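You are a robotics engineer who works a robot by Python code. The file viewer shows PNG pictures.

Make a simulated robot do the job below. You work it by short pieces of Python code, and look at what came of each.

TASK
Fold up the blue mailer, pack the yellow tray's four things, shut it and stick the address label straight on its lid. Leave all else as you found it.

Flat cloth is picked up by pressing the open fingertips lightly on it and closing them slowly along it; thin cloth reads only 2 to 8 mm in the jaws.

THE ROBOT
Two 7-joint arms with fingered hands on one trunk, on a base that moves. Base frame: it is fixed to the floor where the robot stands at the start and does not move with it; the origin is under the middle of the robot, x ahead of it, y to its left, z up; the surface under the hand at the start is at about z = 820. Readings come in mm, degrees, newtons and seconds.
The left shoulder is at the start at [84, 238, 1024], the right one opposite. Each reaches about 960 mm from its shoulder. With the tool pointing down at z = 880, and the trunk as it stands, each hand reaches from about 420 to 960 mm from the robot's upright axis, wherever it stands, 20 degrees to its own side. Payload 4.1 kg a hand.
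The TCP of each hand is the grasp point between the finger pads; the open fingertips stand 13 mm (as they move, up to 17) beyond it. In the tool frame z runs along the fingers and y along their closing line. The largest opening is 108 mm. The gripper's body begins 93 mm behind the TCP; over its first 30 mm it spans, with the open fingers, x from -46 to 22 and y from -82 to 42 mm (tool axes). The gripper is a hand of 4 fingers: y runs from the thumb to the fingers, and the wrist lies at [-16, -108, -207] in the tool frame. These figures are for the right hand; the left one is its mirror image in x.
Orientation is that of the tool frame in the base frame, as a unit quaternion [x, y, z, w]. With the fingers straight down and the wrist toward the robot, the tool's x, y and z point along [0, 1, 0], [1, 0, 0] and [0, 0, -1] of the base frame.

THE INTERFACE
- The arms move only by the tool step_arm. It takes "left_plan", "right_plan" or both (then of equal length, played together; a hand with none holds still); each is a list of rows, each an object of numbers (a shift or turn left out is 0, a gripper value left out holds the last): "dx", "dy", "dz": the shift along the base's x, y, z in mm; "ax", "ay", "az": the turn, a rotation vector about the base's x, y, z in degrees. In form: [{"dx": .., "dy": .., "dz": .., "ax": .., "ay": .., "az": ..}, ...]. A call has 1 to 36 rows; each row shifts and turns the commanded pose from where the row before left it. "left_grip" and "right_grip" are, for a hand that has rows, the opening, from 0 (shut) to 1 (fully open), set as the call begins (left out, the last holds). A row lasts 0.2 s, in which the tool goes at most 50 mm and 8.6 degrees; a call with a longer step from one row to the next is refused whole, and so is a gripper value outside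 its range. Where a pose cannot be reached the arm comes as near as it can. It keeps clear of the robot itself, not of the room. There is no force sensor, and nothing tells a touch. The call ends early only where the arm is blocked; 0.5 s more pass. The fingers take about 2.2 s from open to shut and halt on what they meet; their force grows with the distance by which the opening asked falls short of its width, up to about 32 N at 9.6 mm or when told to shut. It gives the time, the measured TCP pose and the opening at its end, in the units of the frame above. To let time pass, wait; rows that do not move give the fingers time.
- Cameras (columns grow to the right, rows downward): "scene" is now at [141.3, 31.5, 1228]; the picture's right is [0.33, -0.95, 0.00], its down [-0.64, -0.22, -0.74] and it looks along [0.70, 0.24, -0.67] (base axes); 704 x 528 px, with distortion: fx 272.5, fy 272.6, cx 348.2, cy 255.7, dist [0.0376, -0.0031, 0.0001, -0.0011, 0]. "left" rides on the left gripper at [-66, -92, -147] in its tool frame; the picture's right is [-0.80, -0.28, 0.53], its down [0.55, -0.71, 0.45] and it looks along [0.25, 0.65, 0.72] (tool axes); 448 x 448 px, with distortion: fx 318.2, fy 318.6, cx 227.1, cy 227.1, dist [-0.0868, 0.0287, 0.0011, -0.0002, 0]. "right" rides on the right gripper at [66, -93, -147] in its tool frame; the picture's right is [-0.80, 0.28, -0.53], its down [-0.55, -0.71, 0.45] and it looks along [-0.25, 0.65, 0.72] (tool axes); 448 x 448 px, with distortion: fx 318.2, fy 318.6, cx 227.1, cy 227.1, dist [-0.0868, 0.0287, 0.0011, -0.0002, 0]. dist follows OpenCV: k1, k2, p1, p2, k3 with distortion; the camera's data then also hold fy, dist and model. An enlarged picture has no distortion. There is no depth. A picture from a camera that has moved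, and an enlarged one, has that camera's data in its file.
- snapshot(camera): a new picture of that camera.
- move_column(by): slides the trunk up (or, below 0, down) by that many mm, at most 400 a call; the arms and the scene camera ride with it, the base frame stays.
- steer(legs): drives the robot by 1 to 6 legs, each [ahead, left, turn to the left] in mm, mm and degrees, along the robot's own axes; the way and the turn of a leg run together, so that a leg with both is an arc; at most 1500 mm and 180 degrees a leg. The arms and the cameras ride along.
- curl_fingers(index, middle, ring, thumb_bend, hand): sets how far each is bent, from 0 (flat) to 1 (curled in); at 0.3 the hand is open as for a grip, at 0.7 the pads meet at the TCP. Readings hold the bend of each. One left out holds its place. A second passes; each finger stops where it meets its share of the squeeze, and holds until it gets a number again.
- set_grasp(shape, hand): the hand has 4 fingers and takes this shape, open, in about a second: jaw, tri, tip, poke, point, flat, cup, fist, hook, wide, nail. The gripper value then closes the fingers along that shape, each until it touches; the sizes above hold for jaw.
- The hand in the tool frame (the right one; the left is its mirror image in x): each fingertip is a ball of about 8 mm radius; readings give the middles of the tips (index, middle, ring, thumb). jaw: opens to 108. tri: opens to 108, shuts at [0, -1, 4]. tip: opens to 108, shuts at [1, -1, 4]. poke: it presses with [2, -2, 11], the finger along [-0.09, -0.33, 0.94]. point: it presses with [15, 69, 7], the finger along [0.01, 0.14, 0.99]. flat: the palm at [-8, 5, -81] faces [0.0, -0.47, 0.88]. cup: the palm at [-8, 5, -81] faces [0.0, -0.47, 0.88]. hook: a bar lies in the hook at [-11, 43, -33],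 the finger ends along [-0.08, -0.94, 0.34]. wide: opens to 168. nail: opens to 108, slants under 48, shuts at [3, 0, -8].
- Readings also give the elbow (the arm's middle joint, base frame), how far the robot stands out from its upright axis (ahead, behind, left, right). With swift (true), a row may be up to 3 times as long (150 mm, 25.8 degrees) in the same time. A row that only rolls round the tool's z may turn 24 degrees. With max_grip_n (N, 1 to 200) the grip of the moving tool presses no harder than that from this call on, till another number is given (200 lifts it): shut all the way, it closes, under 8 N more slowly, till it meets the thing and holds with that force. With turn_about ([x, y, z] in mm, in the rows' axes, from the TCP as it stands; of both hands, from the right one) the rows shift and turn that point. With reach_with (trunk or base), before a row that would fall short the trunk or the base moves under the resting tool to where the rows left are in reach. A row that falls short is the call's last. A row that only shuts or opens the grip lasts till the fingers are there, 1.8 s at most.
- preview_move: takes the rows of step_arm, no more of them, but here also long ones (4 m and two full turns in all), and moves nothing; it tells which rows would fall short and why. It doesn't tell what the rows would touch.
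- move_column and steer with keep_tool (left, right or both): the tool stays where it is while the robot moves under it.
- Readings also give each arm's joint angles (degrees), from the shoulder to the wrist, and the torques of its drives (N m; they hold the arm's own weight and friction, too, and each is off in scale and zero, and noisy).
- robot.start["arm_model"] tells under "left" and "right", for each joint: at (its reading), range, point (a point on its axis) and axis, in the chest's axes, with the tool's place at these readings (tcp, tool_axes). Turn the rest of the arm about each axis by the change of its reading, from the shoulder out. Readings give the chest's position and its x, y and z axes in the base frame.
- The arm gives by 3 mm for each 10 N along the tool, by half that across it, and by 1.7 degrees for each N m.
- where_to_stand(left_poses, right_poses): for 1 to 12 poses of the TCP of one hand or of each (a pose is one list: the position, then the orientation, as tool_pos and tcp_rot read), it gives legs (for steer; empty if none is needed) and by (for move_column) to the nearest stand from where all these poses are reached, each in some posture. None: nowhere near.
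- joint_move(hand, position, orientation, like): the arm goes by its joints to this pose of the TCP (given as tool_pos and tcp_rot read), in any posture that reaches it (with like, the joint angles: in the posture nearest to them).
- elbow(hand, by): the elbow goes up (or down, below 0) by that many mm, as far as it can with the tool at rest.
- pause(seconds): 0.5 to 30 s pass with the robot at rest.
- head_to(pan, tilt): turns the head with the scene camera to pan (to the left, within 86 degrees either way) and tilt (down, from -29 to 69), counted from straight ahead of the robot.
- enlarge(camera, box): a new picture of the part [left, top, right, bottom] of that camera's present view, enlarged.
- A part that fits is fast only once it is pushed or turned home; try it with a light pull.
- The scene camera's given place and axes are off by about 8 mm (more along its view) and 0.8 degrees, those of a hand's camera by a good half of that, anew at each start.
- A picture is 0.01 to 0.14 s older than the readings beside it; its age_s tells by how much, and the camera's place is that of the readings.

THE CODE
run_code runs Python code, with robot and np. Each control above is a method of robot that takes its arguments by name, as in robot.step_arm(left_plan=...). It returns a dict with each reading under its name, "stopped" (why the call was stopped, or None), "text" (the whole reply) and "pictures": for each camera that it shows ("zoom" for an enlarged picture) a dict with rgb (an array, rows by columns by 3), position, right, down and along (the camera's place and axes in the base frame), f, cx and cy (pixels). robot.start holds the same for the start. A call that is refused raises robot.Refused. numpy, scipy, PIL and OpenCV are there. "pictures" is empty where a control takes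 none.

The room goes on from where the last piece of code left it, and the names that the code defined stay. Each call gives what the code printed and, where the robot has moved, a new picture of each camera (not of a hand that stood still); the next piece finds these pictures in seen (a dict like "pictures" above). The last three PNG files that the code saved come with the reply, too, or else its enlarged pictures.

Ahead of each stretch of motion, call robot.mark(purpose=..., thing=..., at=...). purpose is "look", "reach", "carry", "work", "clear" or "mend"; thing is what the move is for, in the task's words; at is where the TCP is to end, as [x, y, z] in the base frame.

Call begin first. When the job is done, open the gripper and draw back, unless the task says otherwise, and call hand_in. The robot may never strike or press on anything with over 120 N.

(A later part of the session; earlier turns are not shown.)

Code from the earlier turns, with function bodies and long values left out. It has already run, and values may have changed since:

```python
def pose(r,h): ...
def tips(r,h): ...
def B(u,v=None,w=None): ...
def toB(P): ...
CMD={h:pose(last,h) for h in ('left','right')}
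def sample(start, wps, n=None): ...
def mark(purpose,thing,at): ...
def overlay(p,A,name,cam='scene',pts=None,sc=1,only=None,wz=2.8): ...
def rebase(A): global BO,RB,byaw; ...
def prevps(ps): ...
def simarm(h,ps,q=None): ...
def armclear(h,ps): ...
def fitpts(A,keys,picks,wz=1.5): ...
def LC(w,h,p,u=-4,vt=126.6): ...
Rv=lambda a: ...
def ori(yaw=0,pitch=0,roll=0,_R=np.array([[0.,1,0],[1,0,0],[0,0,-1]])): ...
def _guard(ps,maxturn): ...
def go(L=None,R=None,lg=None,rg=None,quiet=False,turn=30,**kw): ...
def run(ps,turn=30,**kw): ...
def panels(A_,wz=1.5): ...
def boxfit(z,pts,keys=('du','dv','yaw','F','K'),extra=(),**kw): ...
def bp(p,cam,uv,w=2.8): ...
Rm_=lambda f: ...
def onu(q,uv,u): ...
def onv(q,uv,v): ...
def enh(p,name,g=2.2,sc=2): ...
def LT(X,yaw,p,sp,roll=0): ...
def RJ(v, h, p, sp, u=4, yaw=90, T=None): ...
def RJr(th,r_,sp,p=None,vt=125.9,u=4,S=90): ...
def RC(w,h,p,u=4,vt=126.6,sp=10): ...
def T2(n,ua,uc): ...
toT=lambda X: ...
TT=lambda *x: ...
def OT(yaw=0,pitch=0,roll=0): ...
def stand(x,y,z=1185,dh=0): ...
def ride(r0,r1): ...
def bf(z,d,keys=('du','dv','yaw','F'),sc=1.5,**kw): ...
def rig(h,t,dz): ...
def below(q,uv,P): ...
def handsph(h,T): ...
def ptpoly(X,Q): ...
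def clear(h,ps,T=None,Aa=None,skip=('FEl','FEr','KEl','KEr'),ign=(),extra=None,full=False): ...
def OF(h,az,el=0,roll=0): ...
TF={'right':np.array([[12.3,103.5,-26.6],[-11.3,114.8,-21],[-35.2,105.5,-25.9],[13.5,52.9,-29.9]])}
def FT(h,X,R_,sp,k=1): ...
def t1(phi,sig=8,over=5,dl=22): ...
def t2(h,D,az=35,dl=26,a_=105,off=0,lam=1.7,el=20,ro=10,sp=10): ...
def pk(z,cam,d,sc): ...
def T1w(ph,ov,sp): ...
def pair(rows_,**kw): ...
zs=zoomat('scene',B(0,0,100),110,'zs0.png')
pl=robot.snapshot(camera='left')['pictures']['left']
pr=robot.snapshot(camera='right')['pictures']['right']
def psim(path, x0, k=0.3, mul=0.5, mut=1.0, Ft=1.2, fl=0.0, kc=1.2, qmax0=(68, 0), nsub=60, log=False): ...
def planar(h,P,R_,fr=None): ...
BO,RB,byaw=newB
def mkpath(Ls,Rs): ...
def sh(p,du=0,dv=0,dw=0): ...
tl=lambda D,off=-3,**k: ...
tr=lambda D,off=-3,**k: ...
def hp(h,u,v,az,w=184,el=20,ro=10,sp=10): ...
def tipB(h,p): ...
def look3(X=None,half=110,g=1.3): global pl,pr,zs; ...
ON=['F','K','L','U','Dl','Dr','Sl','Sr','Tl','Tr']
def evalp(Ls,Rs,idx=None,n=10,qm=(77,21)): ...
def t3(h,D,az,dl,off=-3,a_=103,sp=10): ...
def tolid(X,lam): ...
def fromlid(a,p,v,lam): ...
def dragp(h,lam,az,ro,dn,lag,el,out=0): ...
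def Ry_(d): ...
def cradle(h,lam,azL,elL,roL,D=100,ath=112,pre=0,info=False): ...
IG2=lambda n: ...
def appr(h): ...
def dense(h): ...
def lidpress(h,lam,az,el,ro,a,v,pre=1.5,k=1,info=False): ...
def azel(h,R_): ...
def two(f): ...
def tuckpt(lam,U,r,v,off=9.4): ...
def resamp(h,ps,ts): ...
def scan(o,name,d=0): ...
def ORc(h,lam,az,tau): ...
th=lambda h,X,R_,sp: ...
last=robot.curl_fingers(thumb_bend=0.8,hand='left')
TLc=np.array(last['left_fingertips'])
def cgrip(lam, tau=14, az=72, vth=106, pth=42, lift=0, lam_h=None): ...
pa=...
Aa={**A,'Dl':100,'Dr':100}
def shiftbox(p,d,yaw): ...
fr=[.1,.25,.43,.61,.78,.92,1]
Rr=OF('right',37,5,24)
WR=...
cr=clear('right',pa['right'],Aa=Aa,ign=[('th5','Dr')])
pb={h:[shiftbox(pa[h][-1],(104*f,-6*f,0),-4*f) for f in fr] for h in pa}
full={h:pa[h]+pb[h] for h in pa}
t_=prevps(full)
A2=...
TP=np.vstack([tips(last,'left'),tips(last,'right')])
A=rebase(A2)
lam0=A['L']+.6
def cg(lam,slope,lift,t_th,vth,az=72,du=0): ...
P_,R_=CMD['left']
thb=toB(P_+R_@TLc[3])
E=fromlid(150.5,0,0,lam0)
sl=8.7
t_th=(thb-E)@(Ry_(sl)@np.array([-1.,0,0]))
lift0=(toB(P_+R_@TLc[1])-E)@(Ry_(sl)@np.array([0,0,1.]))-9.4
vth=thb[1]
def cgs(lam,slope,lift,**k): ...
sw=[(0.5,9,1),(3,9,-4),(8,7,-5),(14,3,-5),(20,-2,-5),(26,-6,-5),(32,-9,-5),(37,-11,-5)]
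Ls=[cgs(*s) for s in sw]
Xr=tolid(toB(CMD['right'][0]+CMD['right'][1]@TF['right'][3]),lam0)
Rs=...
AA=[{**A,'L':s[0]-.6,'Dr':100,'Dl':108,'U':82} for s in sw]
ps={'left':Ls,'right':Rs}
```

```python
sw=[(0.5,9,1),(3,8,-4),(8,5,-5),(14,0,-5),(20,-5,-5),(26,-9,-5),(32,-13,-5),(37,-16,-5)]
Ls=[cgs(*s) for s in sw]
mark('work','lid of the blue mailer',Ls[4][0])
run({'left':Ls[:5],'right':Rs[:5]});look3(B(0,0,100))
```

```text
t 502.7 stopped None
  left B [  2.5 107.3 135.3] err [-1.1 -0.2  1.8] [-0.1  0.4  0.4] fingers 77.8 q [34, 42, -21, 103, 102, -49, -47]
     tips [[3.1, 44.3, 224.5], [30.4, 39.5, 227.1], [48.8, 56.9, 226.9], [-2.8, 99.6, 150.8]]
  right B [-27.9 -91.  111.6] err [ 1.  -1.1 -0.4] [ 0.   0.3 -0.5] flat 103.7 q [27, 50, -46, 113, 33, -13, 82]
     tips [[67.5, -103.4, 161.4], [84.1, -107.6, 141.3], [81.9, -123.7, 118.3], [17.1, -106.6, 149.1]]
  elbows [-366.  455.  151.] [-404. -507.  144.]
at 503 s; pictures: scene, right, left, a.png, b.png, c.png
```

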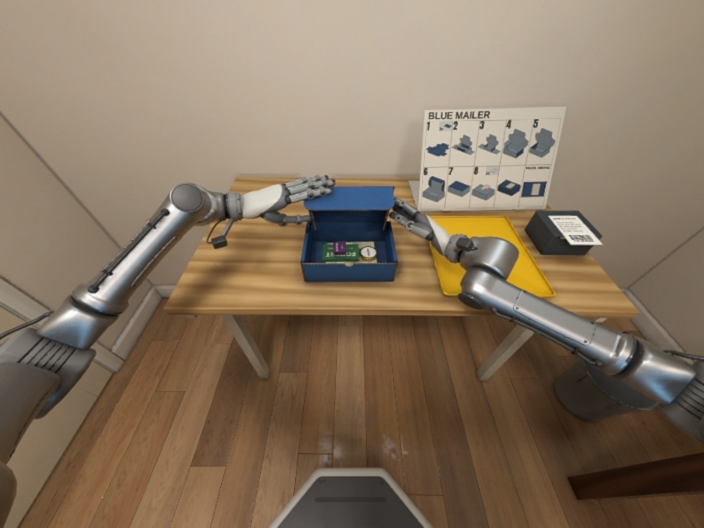

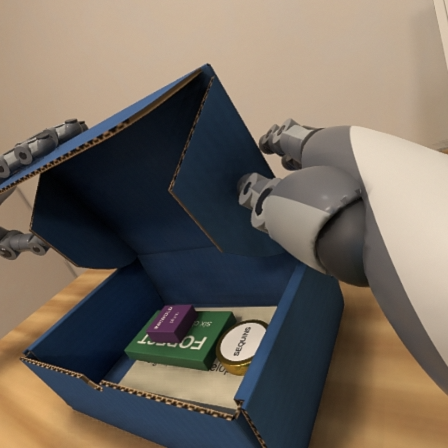

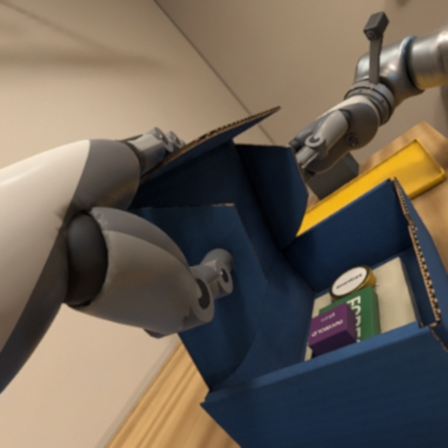

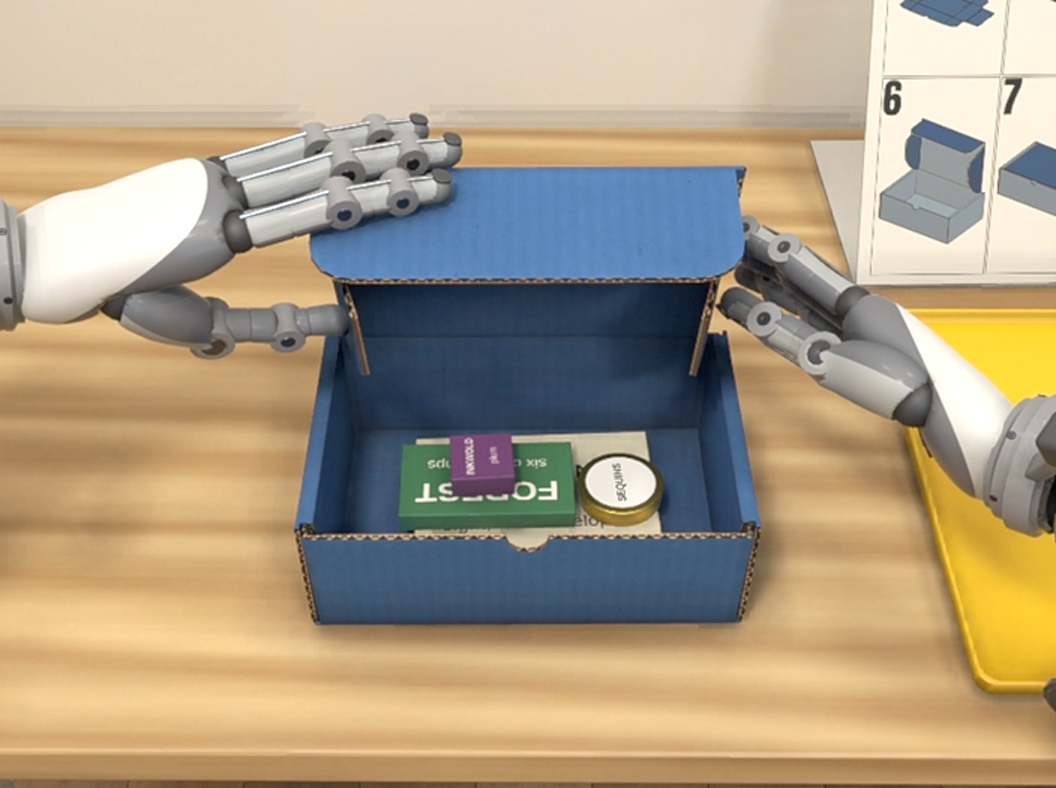

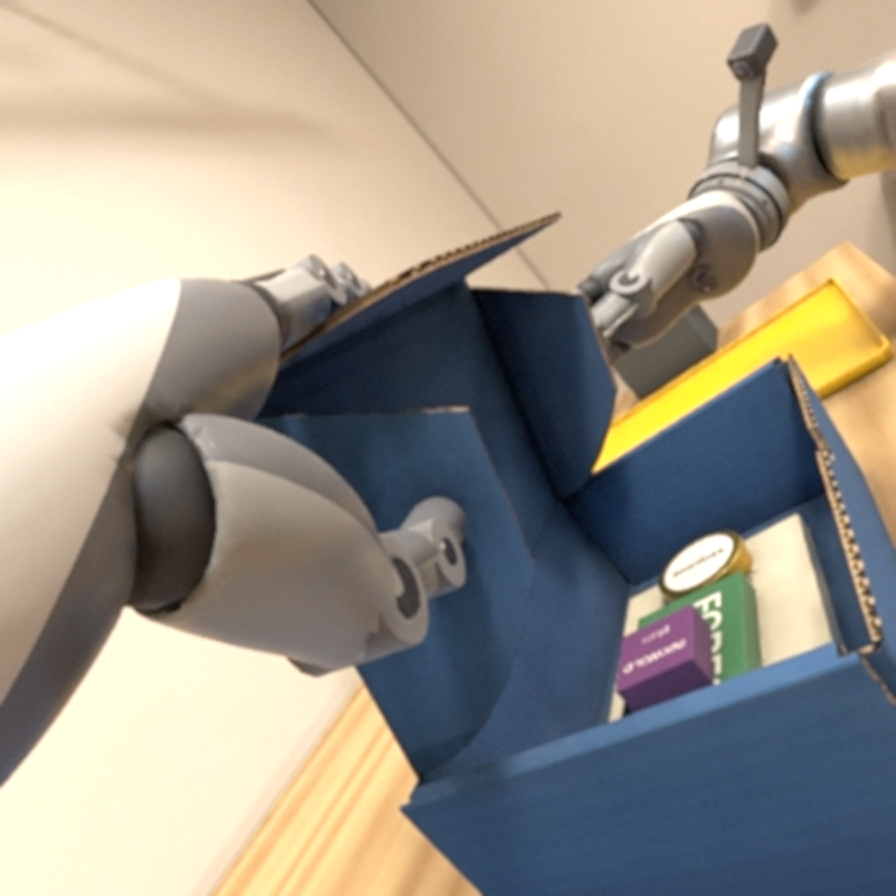

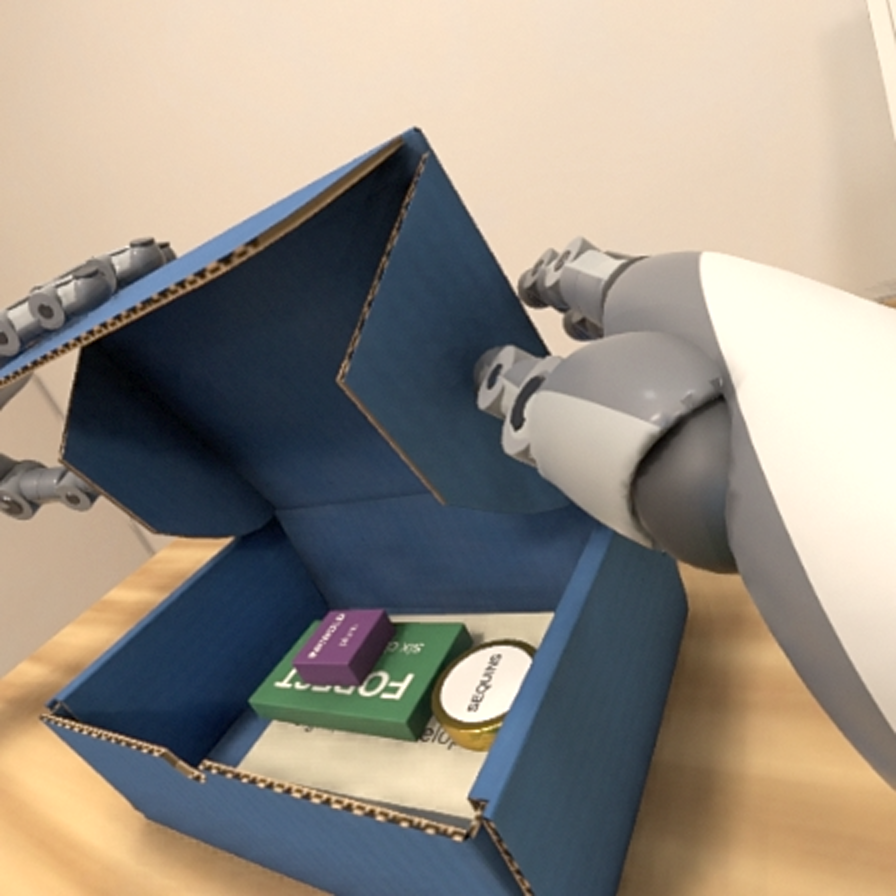

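```python
run({'left':Ls[5:],'right':Rs[5:]});look3(B(0,0,100))
```

```text
t 504.0 stopped None
  left B [-18.6 106.4 111.9] err [-0.  -1.1  2.1] [-0.1  0.2  0.1] fingers 82.8 q [26, 40, -18, 108, 101, -46, -60]
     tips [[-35.6, 43.4, 199.5], [-10.4, 39.7, 209.5], [8.2, 56.4, 211.2], [-25.2, 100.5, 120.7]]
  right B [-46.4 -93.9  87.9] err [-1.4 -0.   0.3] [ 0.4 -0.  -0.1] flat 103.7 q [25, 50, -48, 112, 31, -9, 77]
     tips [[45.4, -99.6, 145.1], [63.6, -104.1, 126.5], [63.8, -121.4, 104.3], [-5.2, -105.8, 128.4]]
  elbows [-404.  456.  120.] [-416. -518.  144.]
at 504 s; pictures: scene, right, left, a.png, b.png, c.png
```

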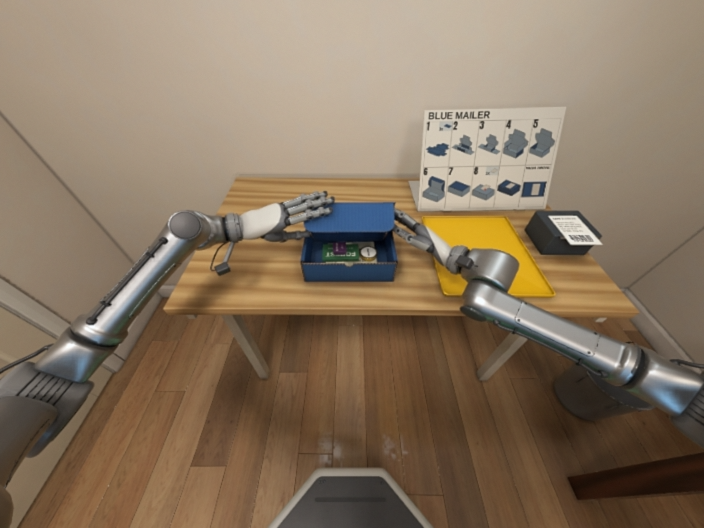

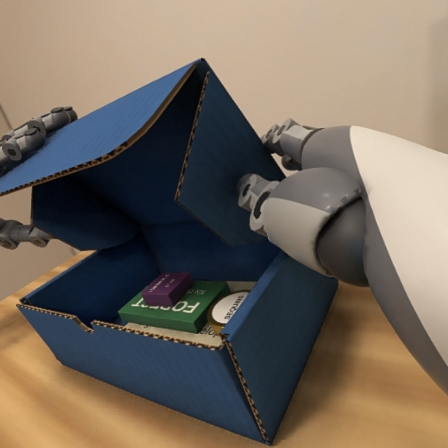

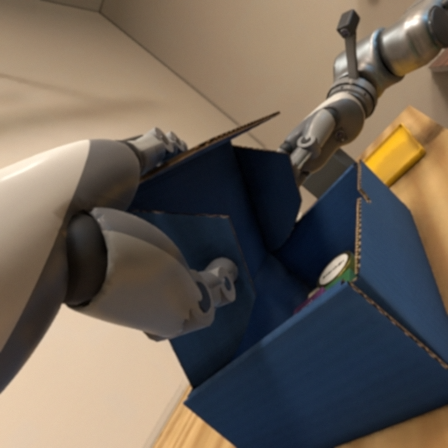

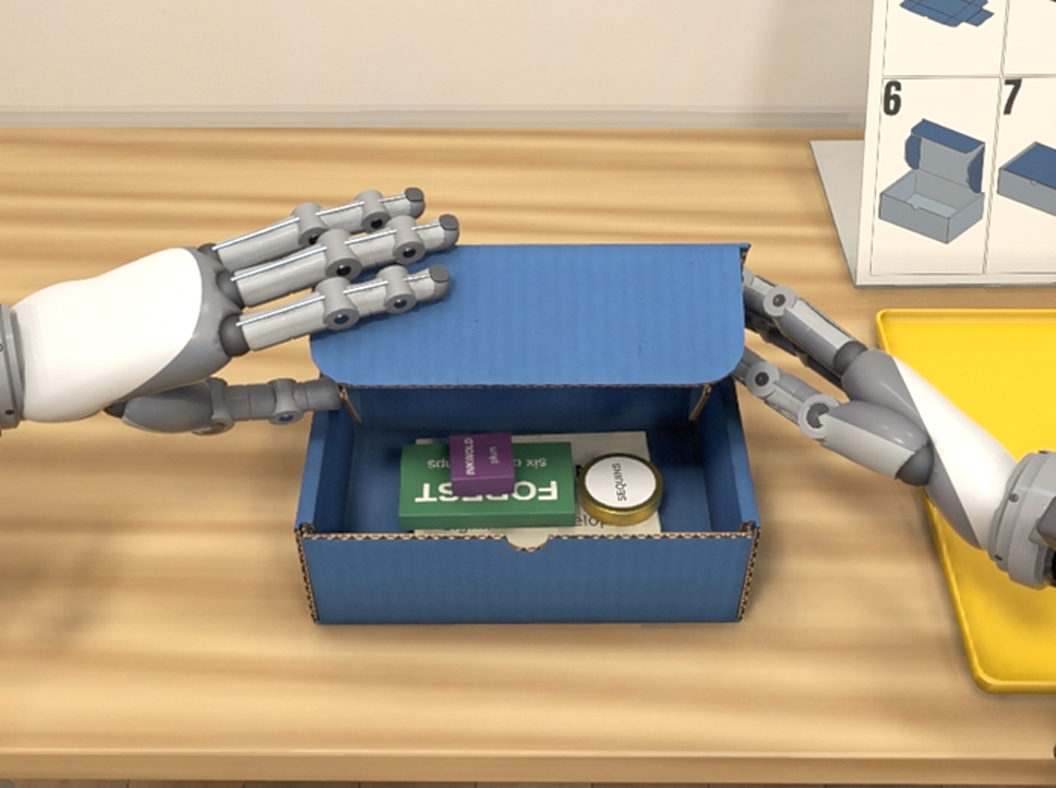

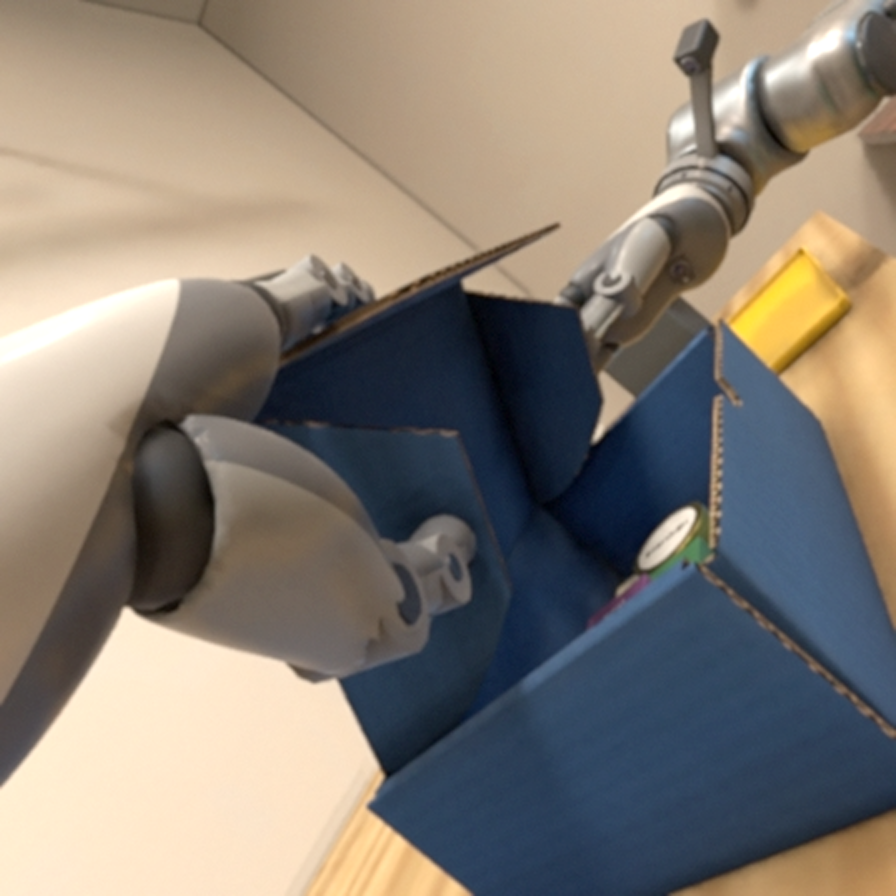

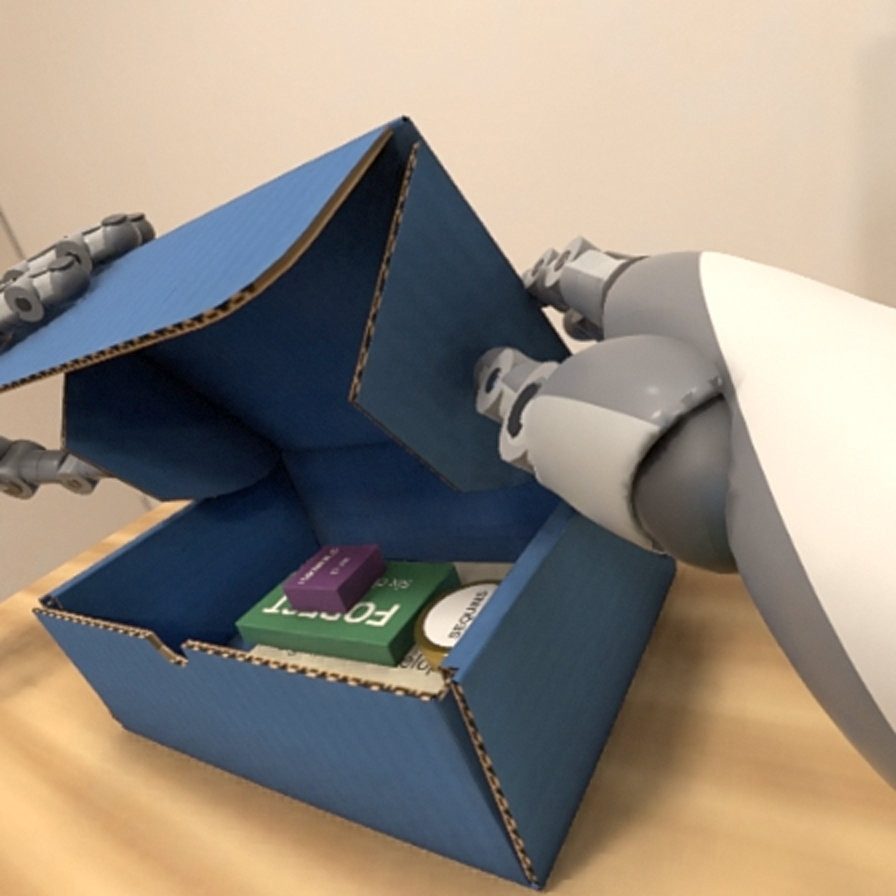

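```python
A2=fitpts({**A,'Dr':105,'Dl':108,'L':36,'U':75},['du','dv','yaw','F','L','Dl','Dr','U'],pk(zs,'scene',{('F',2):(300,535),('F',1):(757,536),('Sl',0):(316,622),('Sr',0):(741,622),('L',1):(749,244),('U',3):(706,384),('U',4):(352,386)},1.5)+pk(pr,'right',{('Dr',5):(356,400),('Dr',4):(460,491),('Dl',5):(64,453),('Dl',4):(163,499),('L',1):(405,117),('Sr',3):(676,566),('Sr',0):(540,888),('Sl',1):(42,598)},2)+pk(pl,'left',{('Dr',5):(578,307),('Dr',4):(602,400),('Dl',5):(457,432),('Dl',4):(512,580),('Sl',2):(369,805),('L',1):(463,280)},2))
TP=np.vstack([tips(last,'left'),tips(last,'right')])
overlay(zs,A2,'a.png',sc=1.5,only=ON,pts=TP);overlay(pl,A2,'b.png',cam='left',sc=2,only=ON);overlay(pr,A2,'c.png',cam='right',sc=2,only=ON)
P_,R_=pose(last,'left')
for b,t in [(0.8,[-6.2,15.4,-7]),(0.75,[-3.5,3,-1]),(0.7,[-1,-9,3]),(0.6,[1,-22,5]),(0.5,[3,-35,5]),(0.4,[5,-48,4]),(0.3,[7,-61,2])]:
    print(b,toB(P_+R_@t).round(0))
```

```text
{'du': -0.7, 'dv': 0.7, 'yaw': 1.1, 'F': 86.8, 'L': 34.2, 'Dl': 104.5, 'Dr': 105.6, 'U': 78.7} [ 2.3  1.3 -2.1 -0.6 -0.   3.1  0.2  1.6  0.8  1.   2.   0.6 -2.3  0.7 -0.2 -1.5  1.  -1.4  0.1 -4.4  2.2 -0.2  0.5 -1.  -0.4  0.4 -0.4  0.2 -1.8
  0.4  0.4  0.5  1.7  2.4  0.8  1.3  1.   5.   1.6  0.1 -0.9 -0.7]
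0.8 [-26.  97. 126.]
0.75 [-22. 104. 114.]
0.7 [-19. 111. 103.]
0.6 [-17. 120.  94.]
0.5 [-16. 130.  85.]
0.4 [-15. 141.  78.]
0.3 [-15. 152.  71.]
at 504 s; pictures: a.png, b.png, c.png
```

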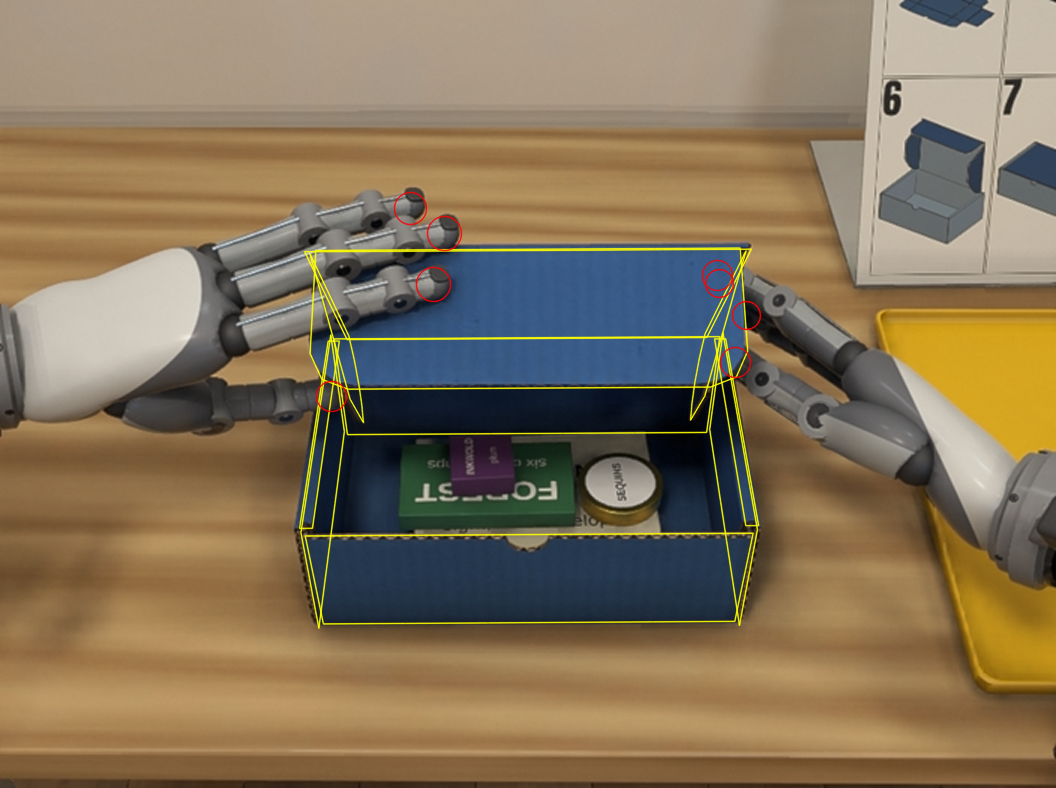

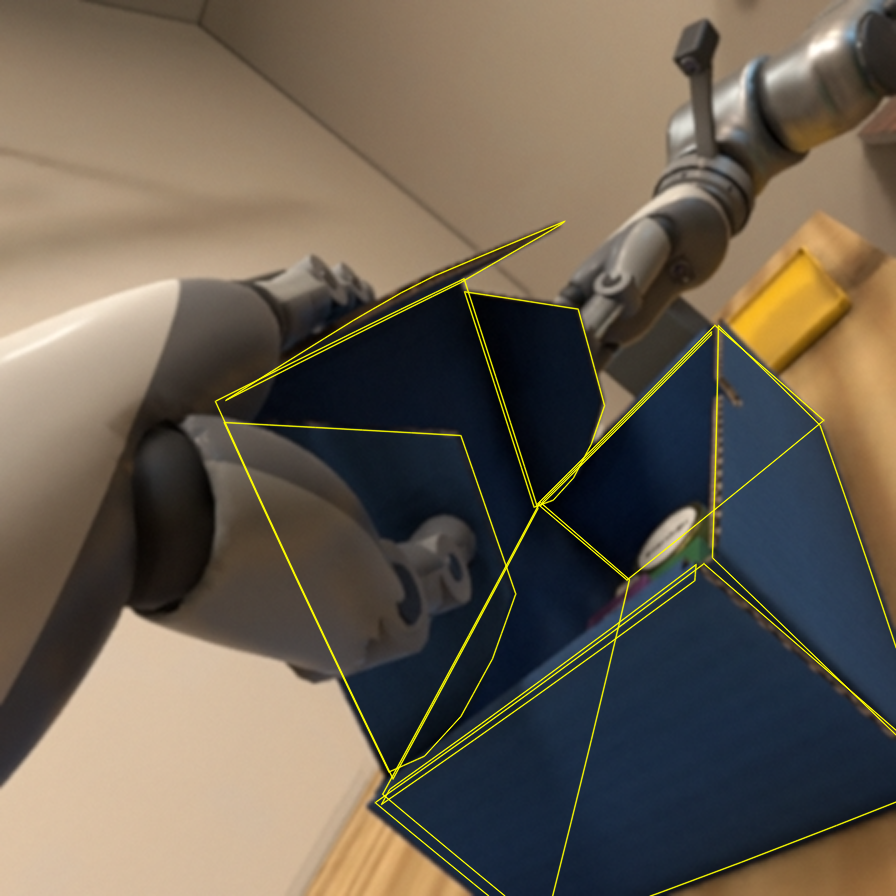

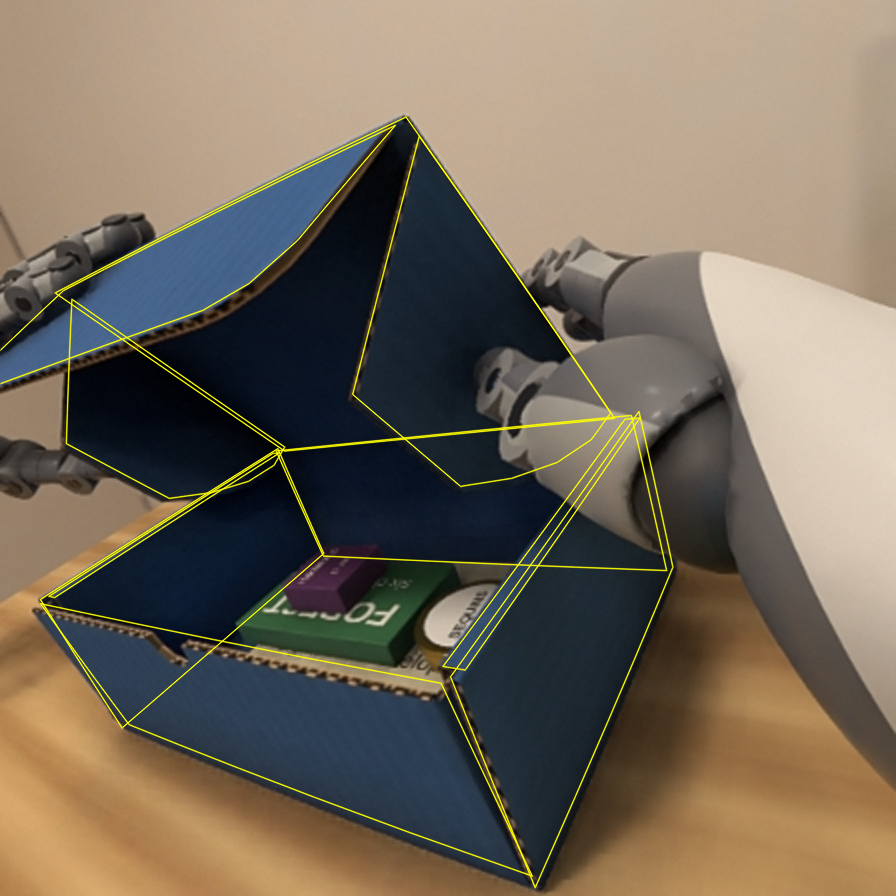

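```python
A=rebase(A2)
mark('clear','left dust flap of the blue mailer',CMD['left'][0])
last=robot.curl_fingers(thumb_bend=0.42,hand='left');print(last['left_bend'],last['left_fingertips'],toB(tips(last,'left')).round(0))
look3(B(0,0,100))
```

```text
[0.0, 0.0, 0.0, 0.44] [[-12.0, 105.9, -27.9], [12.0, 115.6, -23.3], [34.6, 105.5, -27.2], [4.3, -39.0, 3.8]] [[-33.  42. 200.]
 [ -9.  39. 209.]
 [ 10.  55. 211.]
 [-12. 133.  84.]]
at 506 s; pictures: scene, left, a.png, b.png, c.png
```

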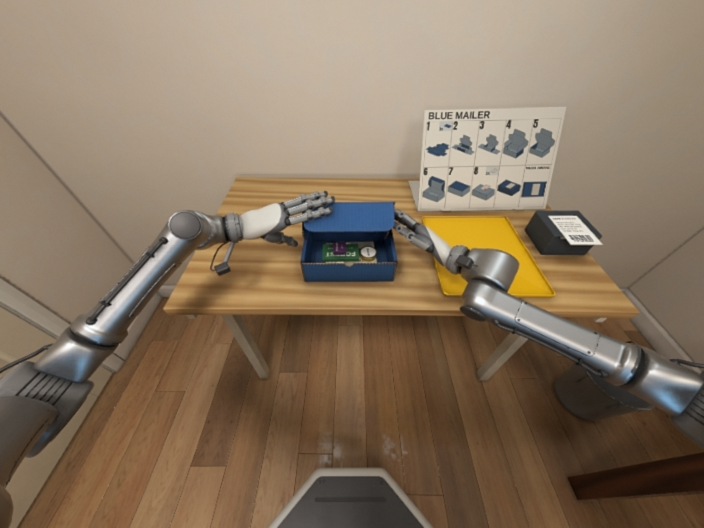

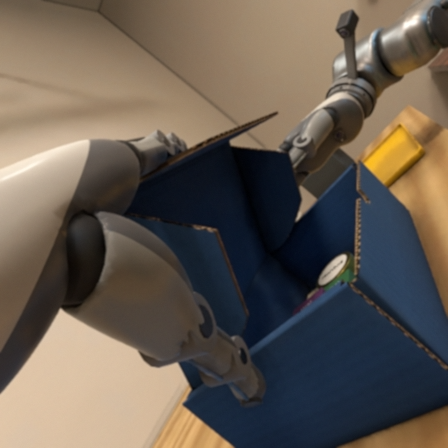

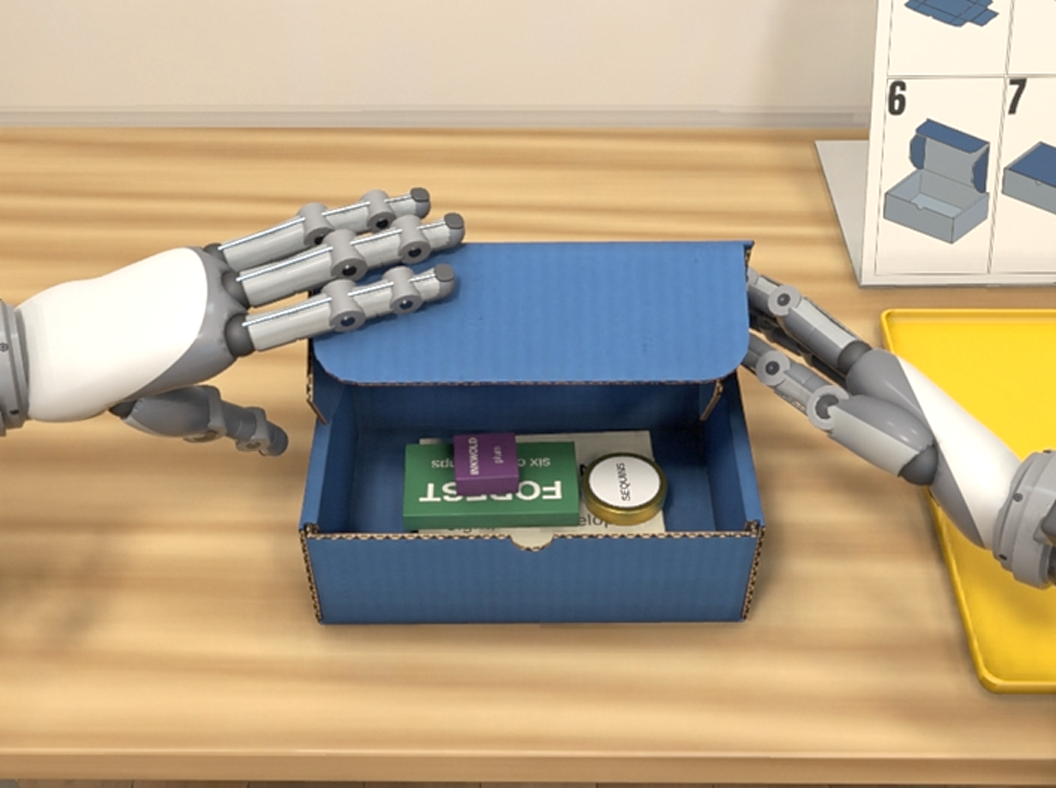

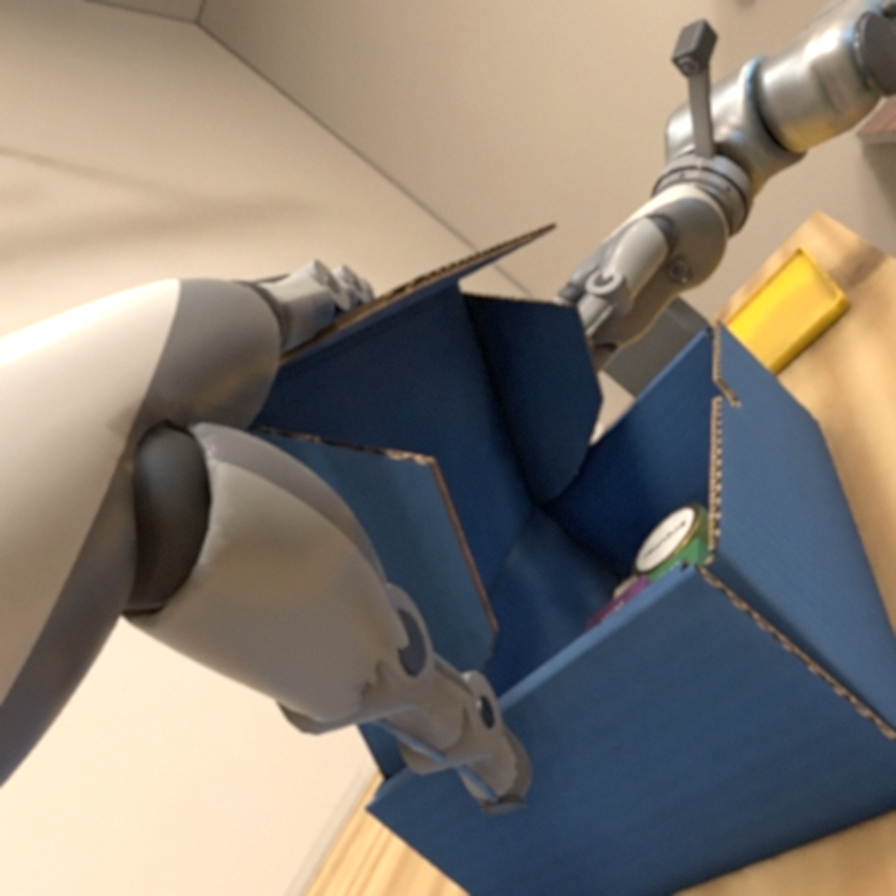

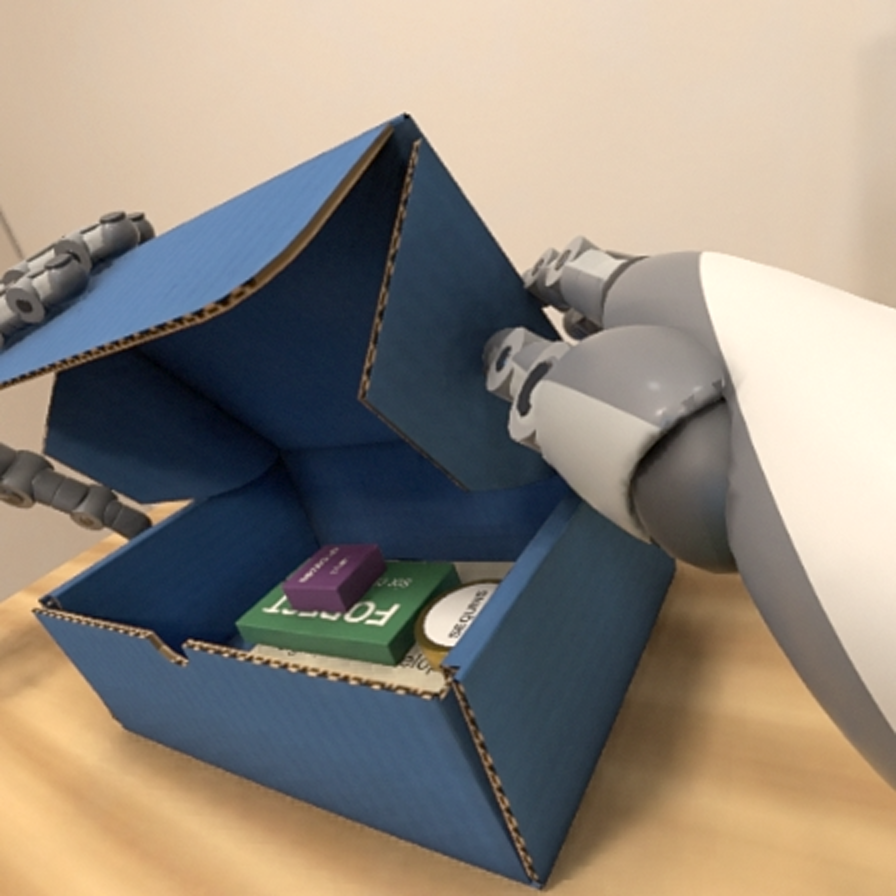

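```python
lamc=A['L']+.6;PL0,RL0=CMD['left'];TLo=np.array(last['left_fingertips'])
def ledge(lam,dsl,dn=0,du=0):
    M=RB@Ry_(dsl)@RB.T;E0=B(fromlid(150.5,0,0,lamc));E=B(fromlid(150.5,0,0,lam)+[du,0,-dn])
    return (E+M@(PL0-E0),M@RL0)
Rt=OF('right',50,14,45);vt=-15
rp=lambda X,R_=Rt,sp=25:FT('right',X,R_,sp,2)
Xring=toB(CMD['right'][0]+CMD['right'][1]@TF['right'][2]);print(Xring,azel('right',CMD['right'][1]))
WR=[sh(CMD['right'],-4,-9,-6)+(10,),rp(Xring+[-10,-36,-2],OF('right',42,4,36),22),rp((0,-168,135),OF('right',45,8,39),35),rp((-70,-150,168),OF('right',48,12,43),40),rp((-90,-85,177),Rt,40),rp(tuckpt(49,70,45,vt-4,20),Rt,35)]
pr1=sample(CMD['right'],WR);n=len(pr1);print(n)
tu=[(50,72),(51,82),(52,92),(53,101),(54,108)]
pr2=[rp(tuckpt(l,U,45,vt))[:2] for l,U in tu]
lam1=np.interp(np.arange(1,n+1),[0,2,n],[lamc,41,49]).tolist()+[l for l,U in tu]
pl1=[ledge(l,np.interp(l,[lamc,52],[0,12])) for l in lam1]
AA=[{**A,'L':l-.6,'Dl':88,'Dr':88,'U':u} for l,u in zip(lam1,[75]*n+[U for l,U in tu])]
print(clear('right',pr1+pr2,Aa=AA,ign=[('rg5','U')]));print(clear('left',pl1,Aa=AA,ign=[('md','L'),('md','U'),('ix','U'),('rg','L'),('rg','U')]))
ps={'left':pl1,'right':pr1+pr2};print(prevps(ps)[:40],[armclear(h,ps[h]) for h in ps])
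print(np.array([q for q,_ in simarm('right',ps['right'])]).round(0)[::2])
```

```text
[  62.92 -122.26  105.31] (40, 3, np.float64(35.0))
10
[(0, 'th5', 'Dr'), (14, 'ix5', 'Dr'), (25, 'ix5', 'Dr'), (28, 'ix5', 'Dr'), (26, 'ix5', 'Dr'), (26, 'md5', 'U'), (20, 'md5', 'U'), (23, 'rg4', 'U'), (23, 'rg4', 'U'), (22, 'rg4', 'U'), (7, 'rg4', 'U'), (8, 'rg4', 'U'), (9, 'rg4', 'U'), (9, 'rg4', 'U'), (8, 'md5', 'U')]
[(1, 'rg2', 'Dl'), (1, 'rg2', 'Dl'), (1, 'rg2', 'Dl'), (1, 'rg2', 'Dl'), (0, 'rg2', 'Dl'), (0, 'rg2', 'Dl'), (0, 'rg2', 'Dl'), (0, 'rg2', 'Dl'), (0, 'rg2', 'Dl'), (0, 'rg2', 'Dl'), (0, 'rg2', 'Dl'), (-1, 'rg2', 'Dl'), (-1, 'rg2', 'Dl'), (-1, 'rg2', 'Dl'), (-1, 'rg2', 'Dl')]
every row is in reach
left fingertips at [(150, array([ 19.,  34., -12., 113.,  93., -56., -48.])), (133, array([ 45.,  60., -78., 130.,  -2., -23., 112.]))]
[[ 25.  52. -49. 112.  32.  -8.  77.]
 [ 29.  62. -55. 114.  37.  -2.  76.]
 [ 28.  72. -55. 126.  35.  -5.  80.]
 [ 33.  78. -62. 136.  15. -10.  99.]
 [ 49.  71. -79. 137.  -4. -20. 119.]
 [ 51.  63. -82. 134.  -5. -25. 120.]
 [ 48.  62. -80. 132.  -4. -24. 116.]
 [ 45.  60. -78. 130.  -2. -23. 112.]]
at 506 s; pictures: scene
```

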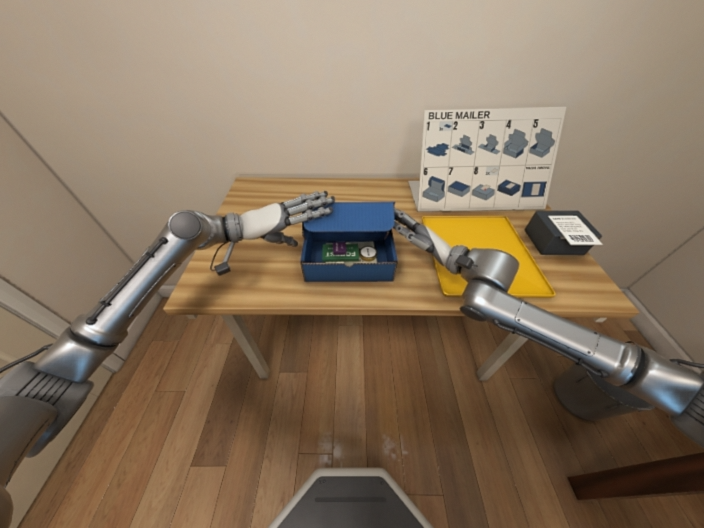

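```python
WR=[sh(CMD['right'],-4,-9,-6)+(10,),rp(Xring+[-10,-38,-2],OF('right',38,5,35),22),rp((0,-170,135),OF('right',38,9,38),35),rp((-68,-150,168),OF('right',44,12,42),40),rp((-88,-85,177),OF('right',49,14,45),40),rp(tuckpt(49,70,45,vt-4,20),Rt,35)]
pr1=sample(CMD['right'],WR,10)
ps={'left':pl1,'right':pr1+pr2};t_=prevps(ps);cr=clear('right',pr1+pr2,Aa=AA,ign=[('rg5','U')]);print(t_[:40],cr)
print(np.array([q for q,_ in simarm('right',ps['right'])]).round(0)[:7])
assert t_.startswith('every') and min(c[0] for c in cr[1:])>5
mark('work','tuck of the blue mailer',pr2[-1][0])
run(ps);look3(B(0,0,100))
```

```text
every row is in reach
left fingertips at [(0, 'th5', 'Dr'), (15, 'ix5', 'L'), (26, 'ix5', 'L'), (28, 'ix5', 'L'), (25, 'ix5', 'Dr'), (26, 'md5', 'U'), (19, 'md5', 'U'), (22, 'rg4', 'U'), (23, 'rg4', 'U'), (22, 'rg4', 'U'), (7, 'rg4', 'U'), (8, 'rg4', 'U'), (9, 'rg4', 'U'), (9, 'rg4', 'U'), (8, 'md5', 'U')]
[[ 25.  51. -49. 112.  32.  -8.  77.]
 [ 24.  54. -48. 113.  33.  -9.  77.]
 [ 22.  57. -46. 117.  33. -11.  79.]
 [ 20.  60. -44. 124.  31. -16.  81.]
 [ 20.  65. -45. 130.  28. -18.  84.]
 [ 22.  72. -50. 135.  22. -16.  91.]
 [ 30.  76. -60. 137.  11. -15. 103.]]
t 509.0 stopped None
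  left B [-70.3 104.2  78.6] err [ 0.4 -2.9  0.6] [-0.1  0.3 -0.1] fingers 158.4 q [22, 43, -21, 113, 99, -45, -48]
     tips [[-69.7, 40.3, 167.9], [-43.3, 37.3, 172.6], [-24.4, 52.6, 170.8], [-74.1, 154.6, 36.4]]
  right B [-180.3  -14.5  106.3] err [ 0.3 -0.1 -1. ] [ 0.   0.1 -0.3] flat 0.0 q [30, 52, -58, 135, 23, -34, 80]
     tips [[-89.4, 11.6, 158.5], [-70.7, 5.5, 142.1], [-67.4, -15.3, 126.4], [-135.1, -9.4, 150.3]]
  elbows [-423.  482.  117.] [-410. -511.  163.]
at 509 s; pictures: scene, right, left, a.png, b.png, c.png
```

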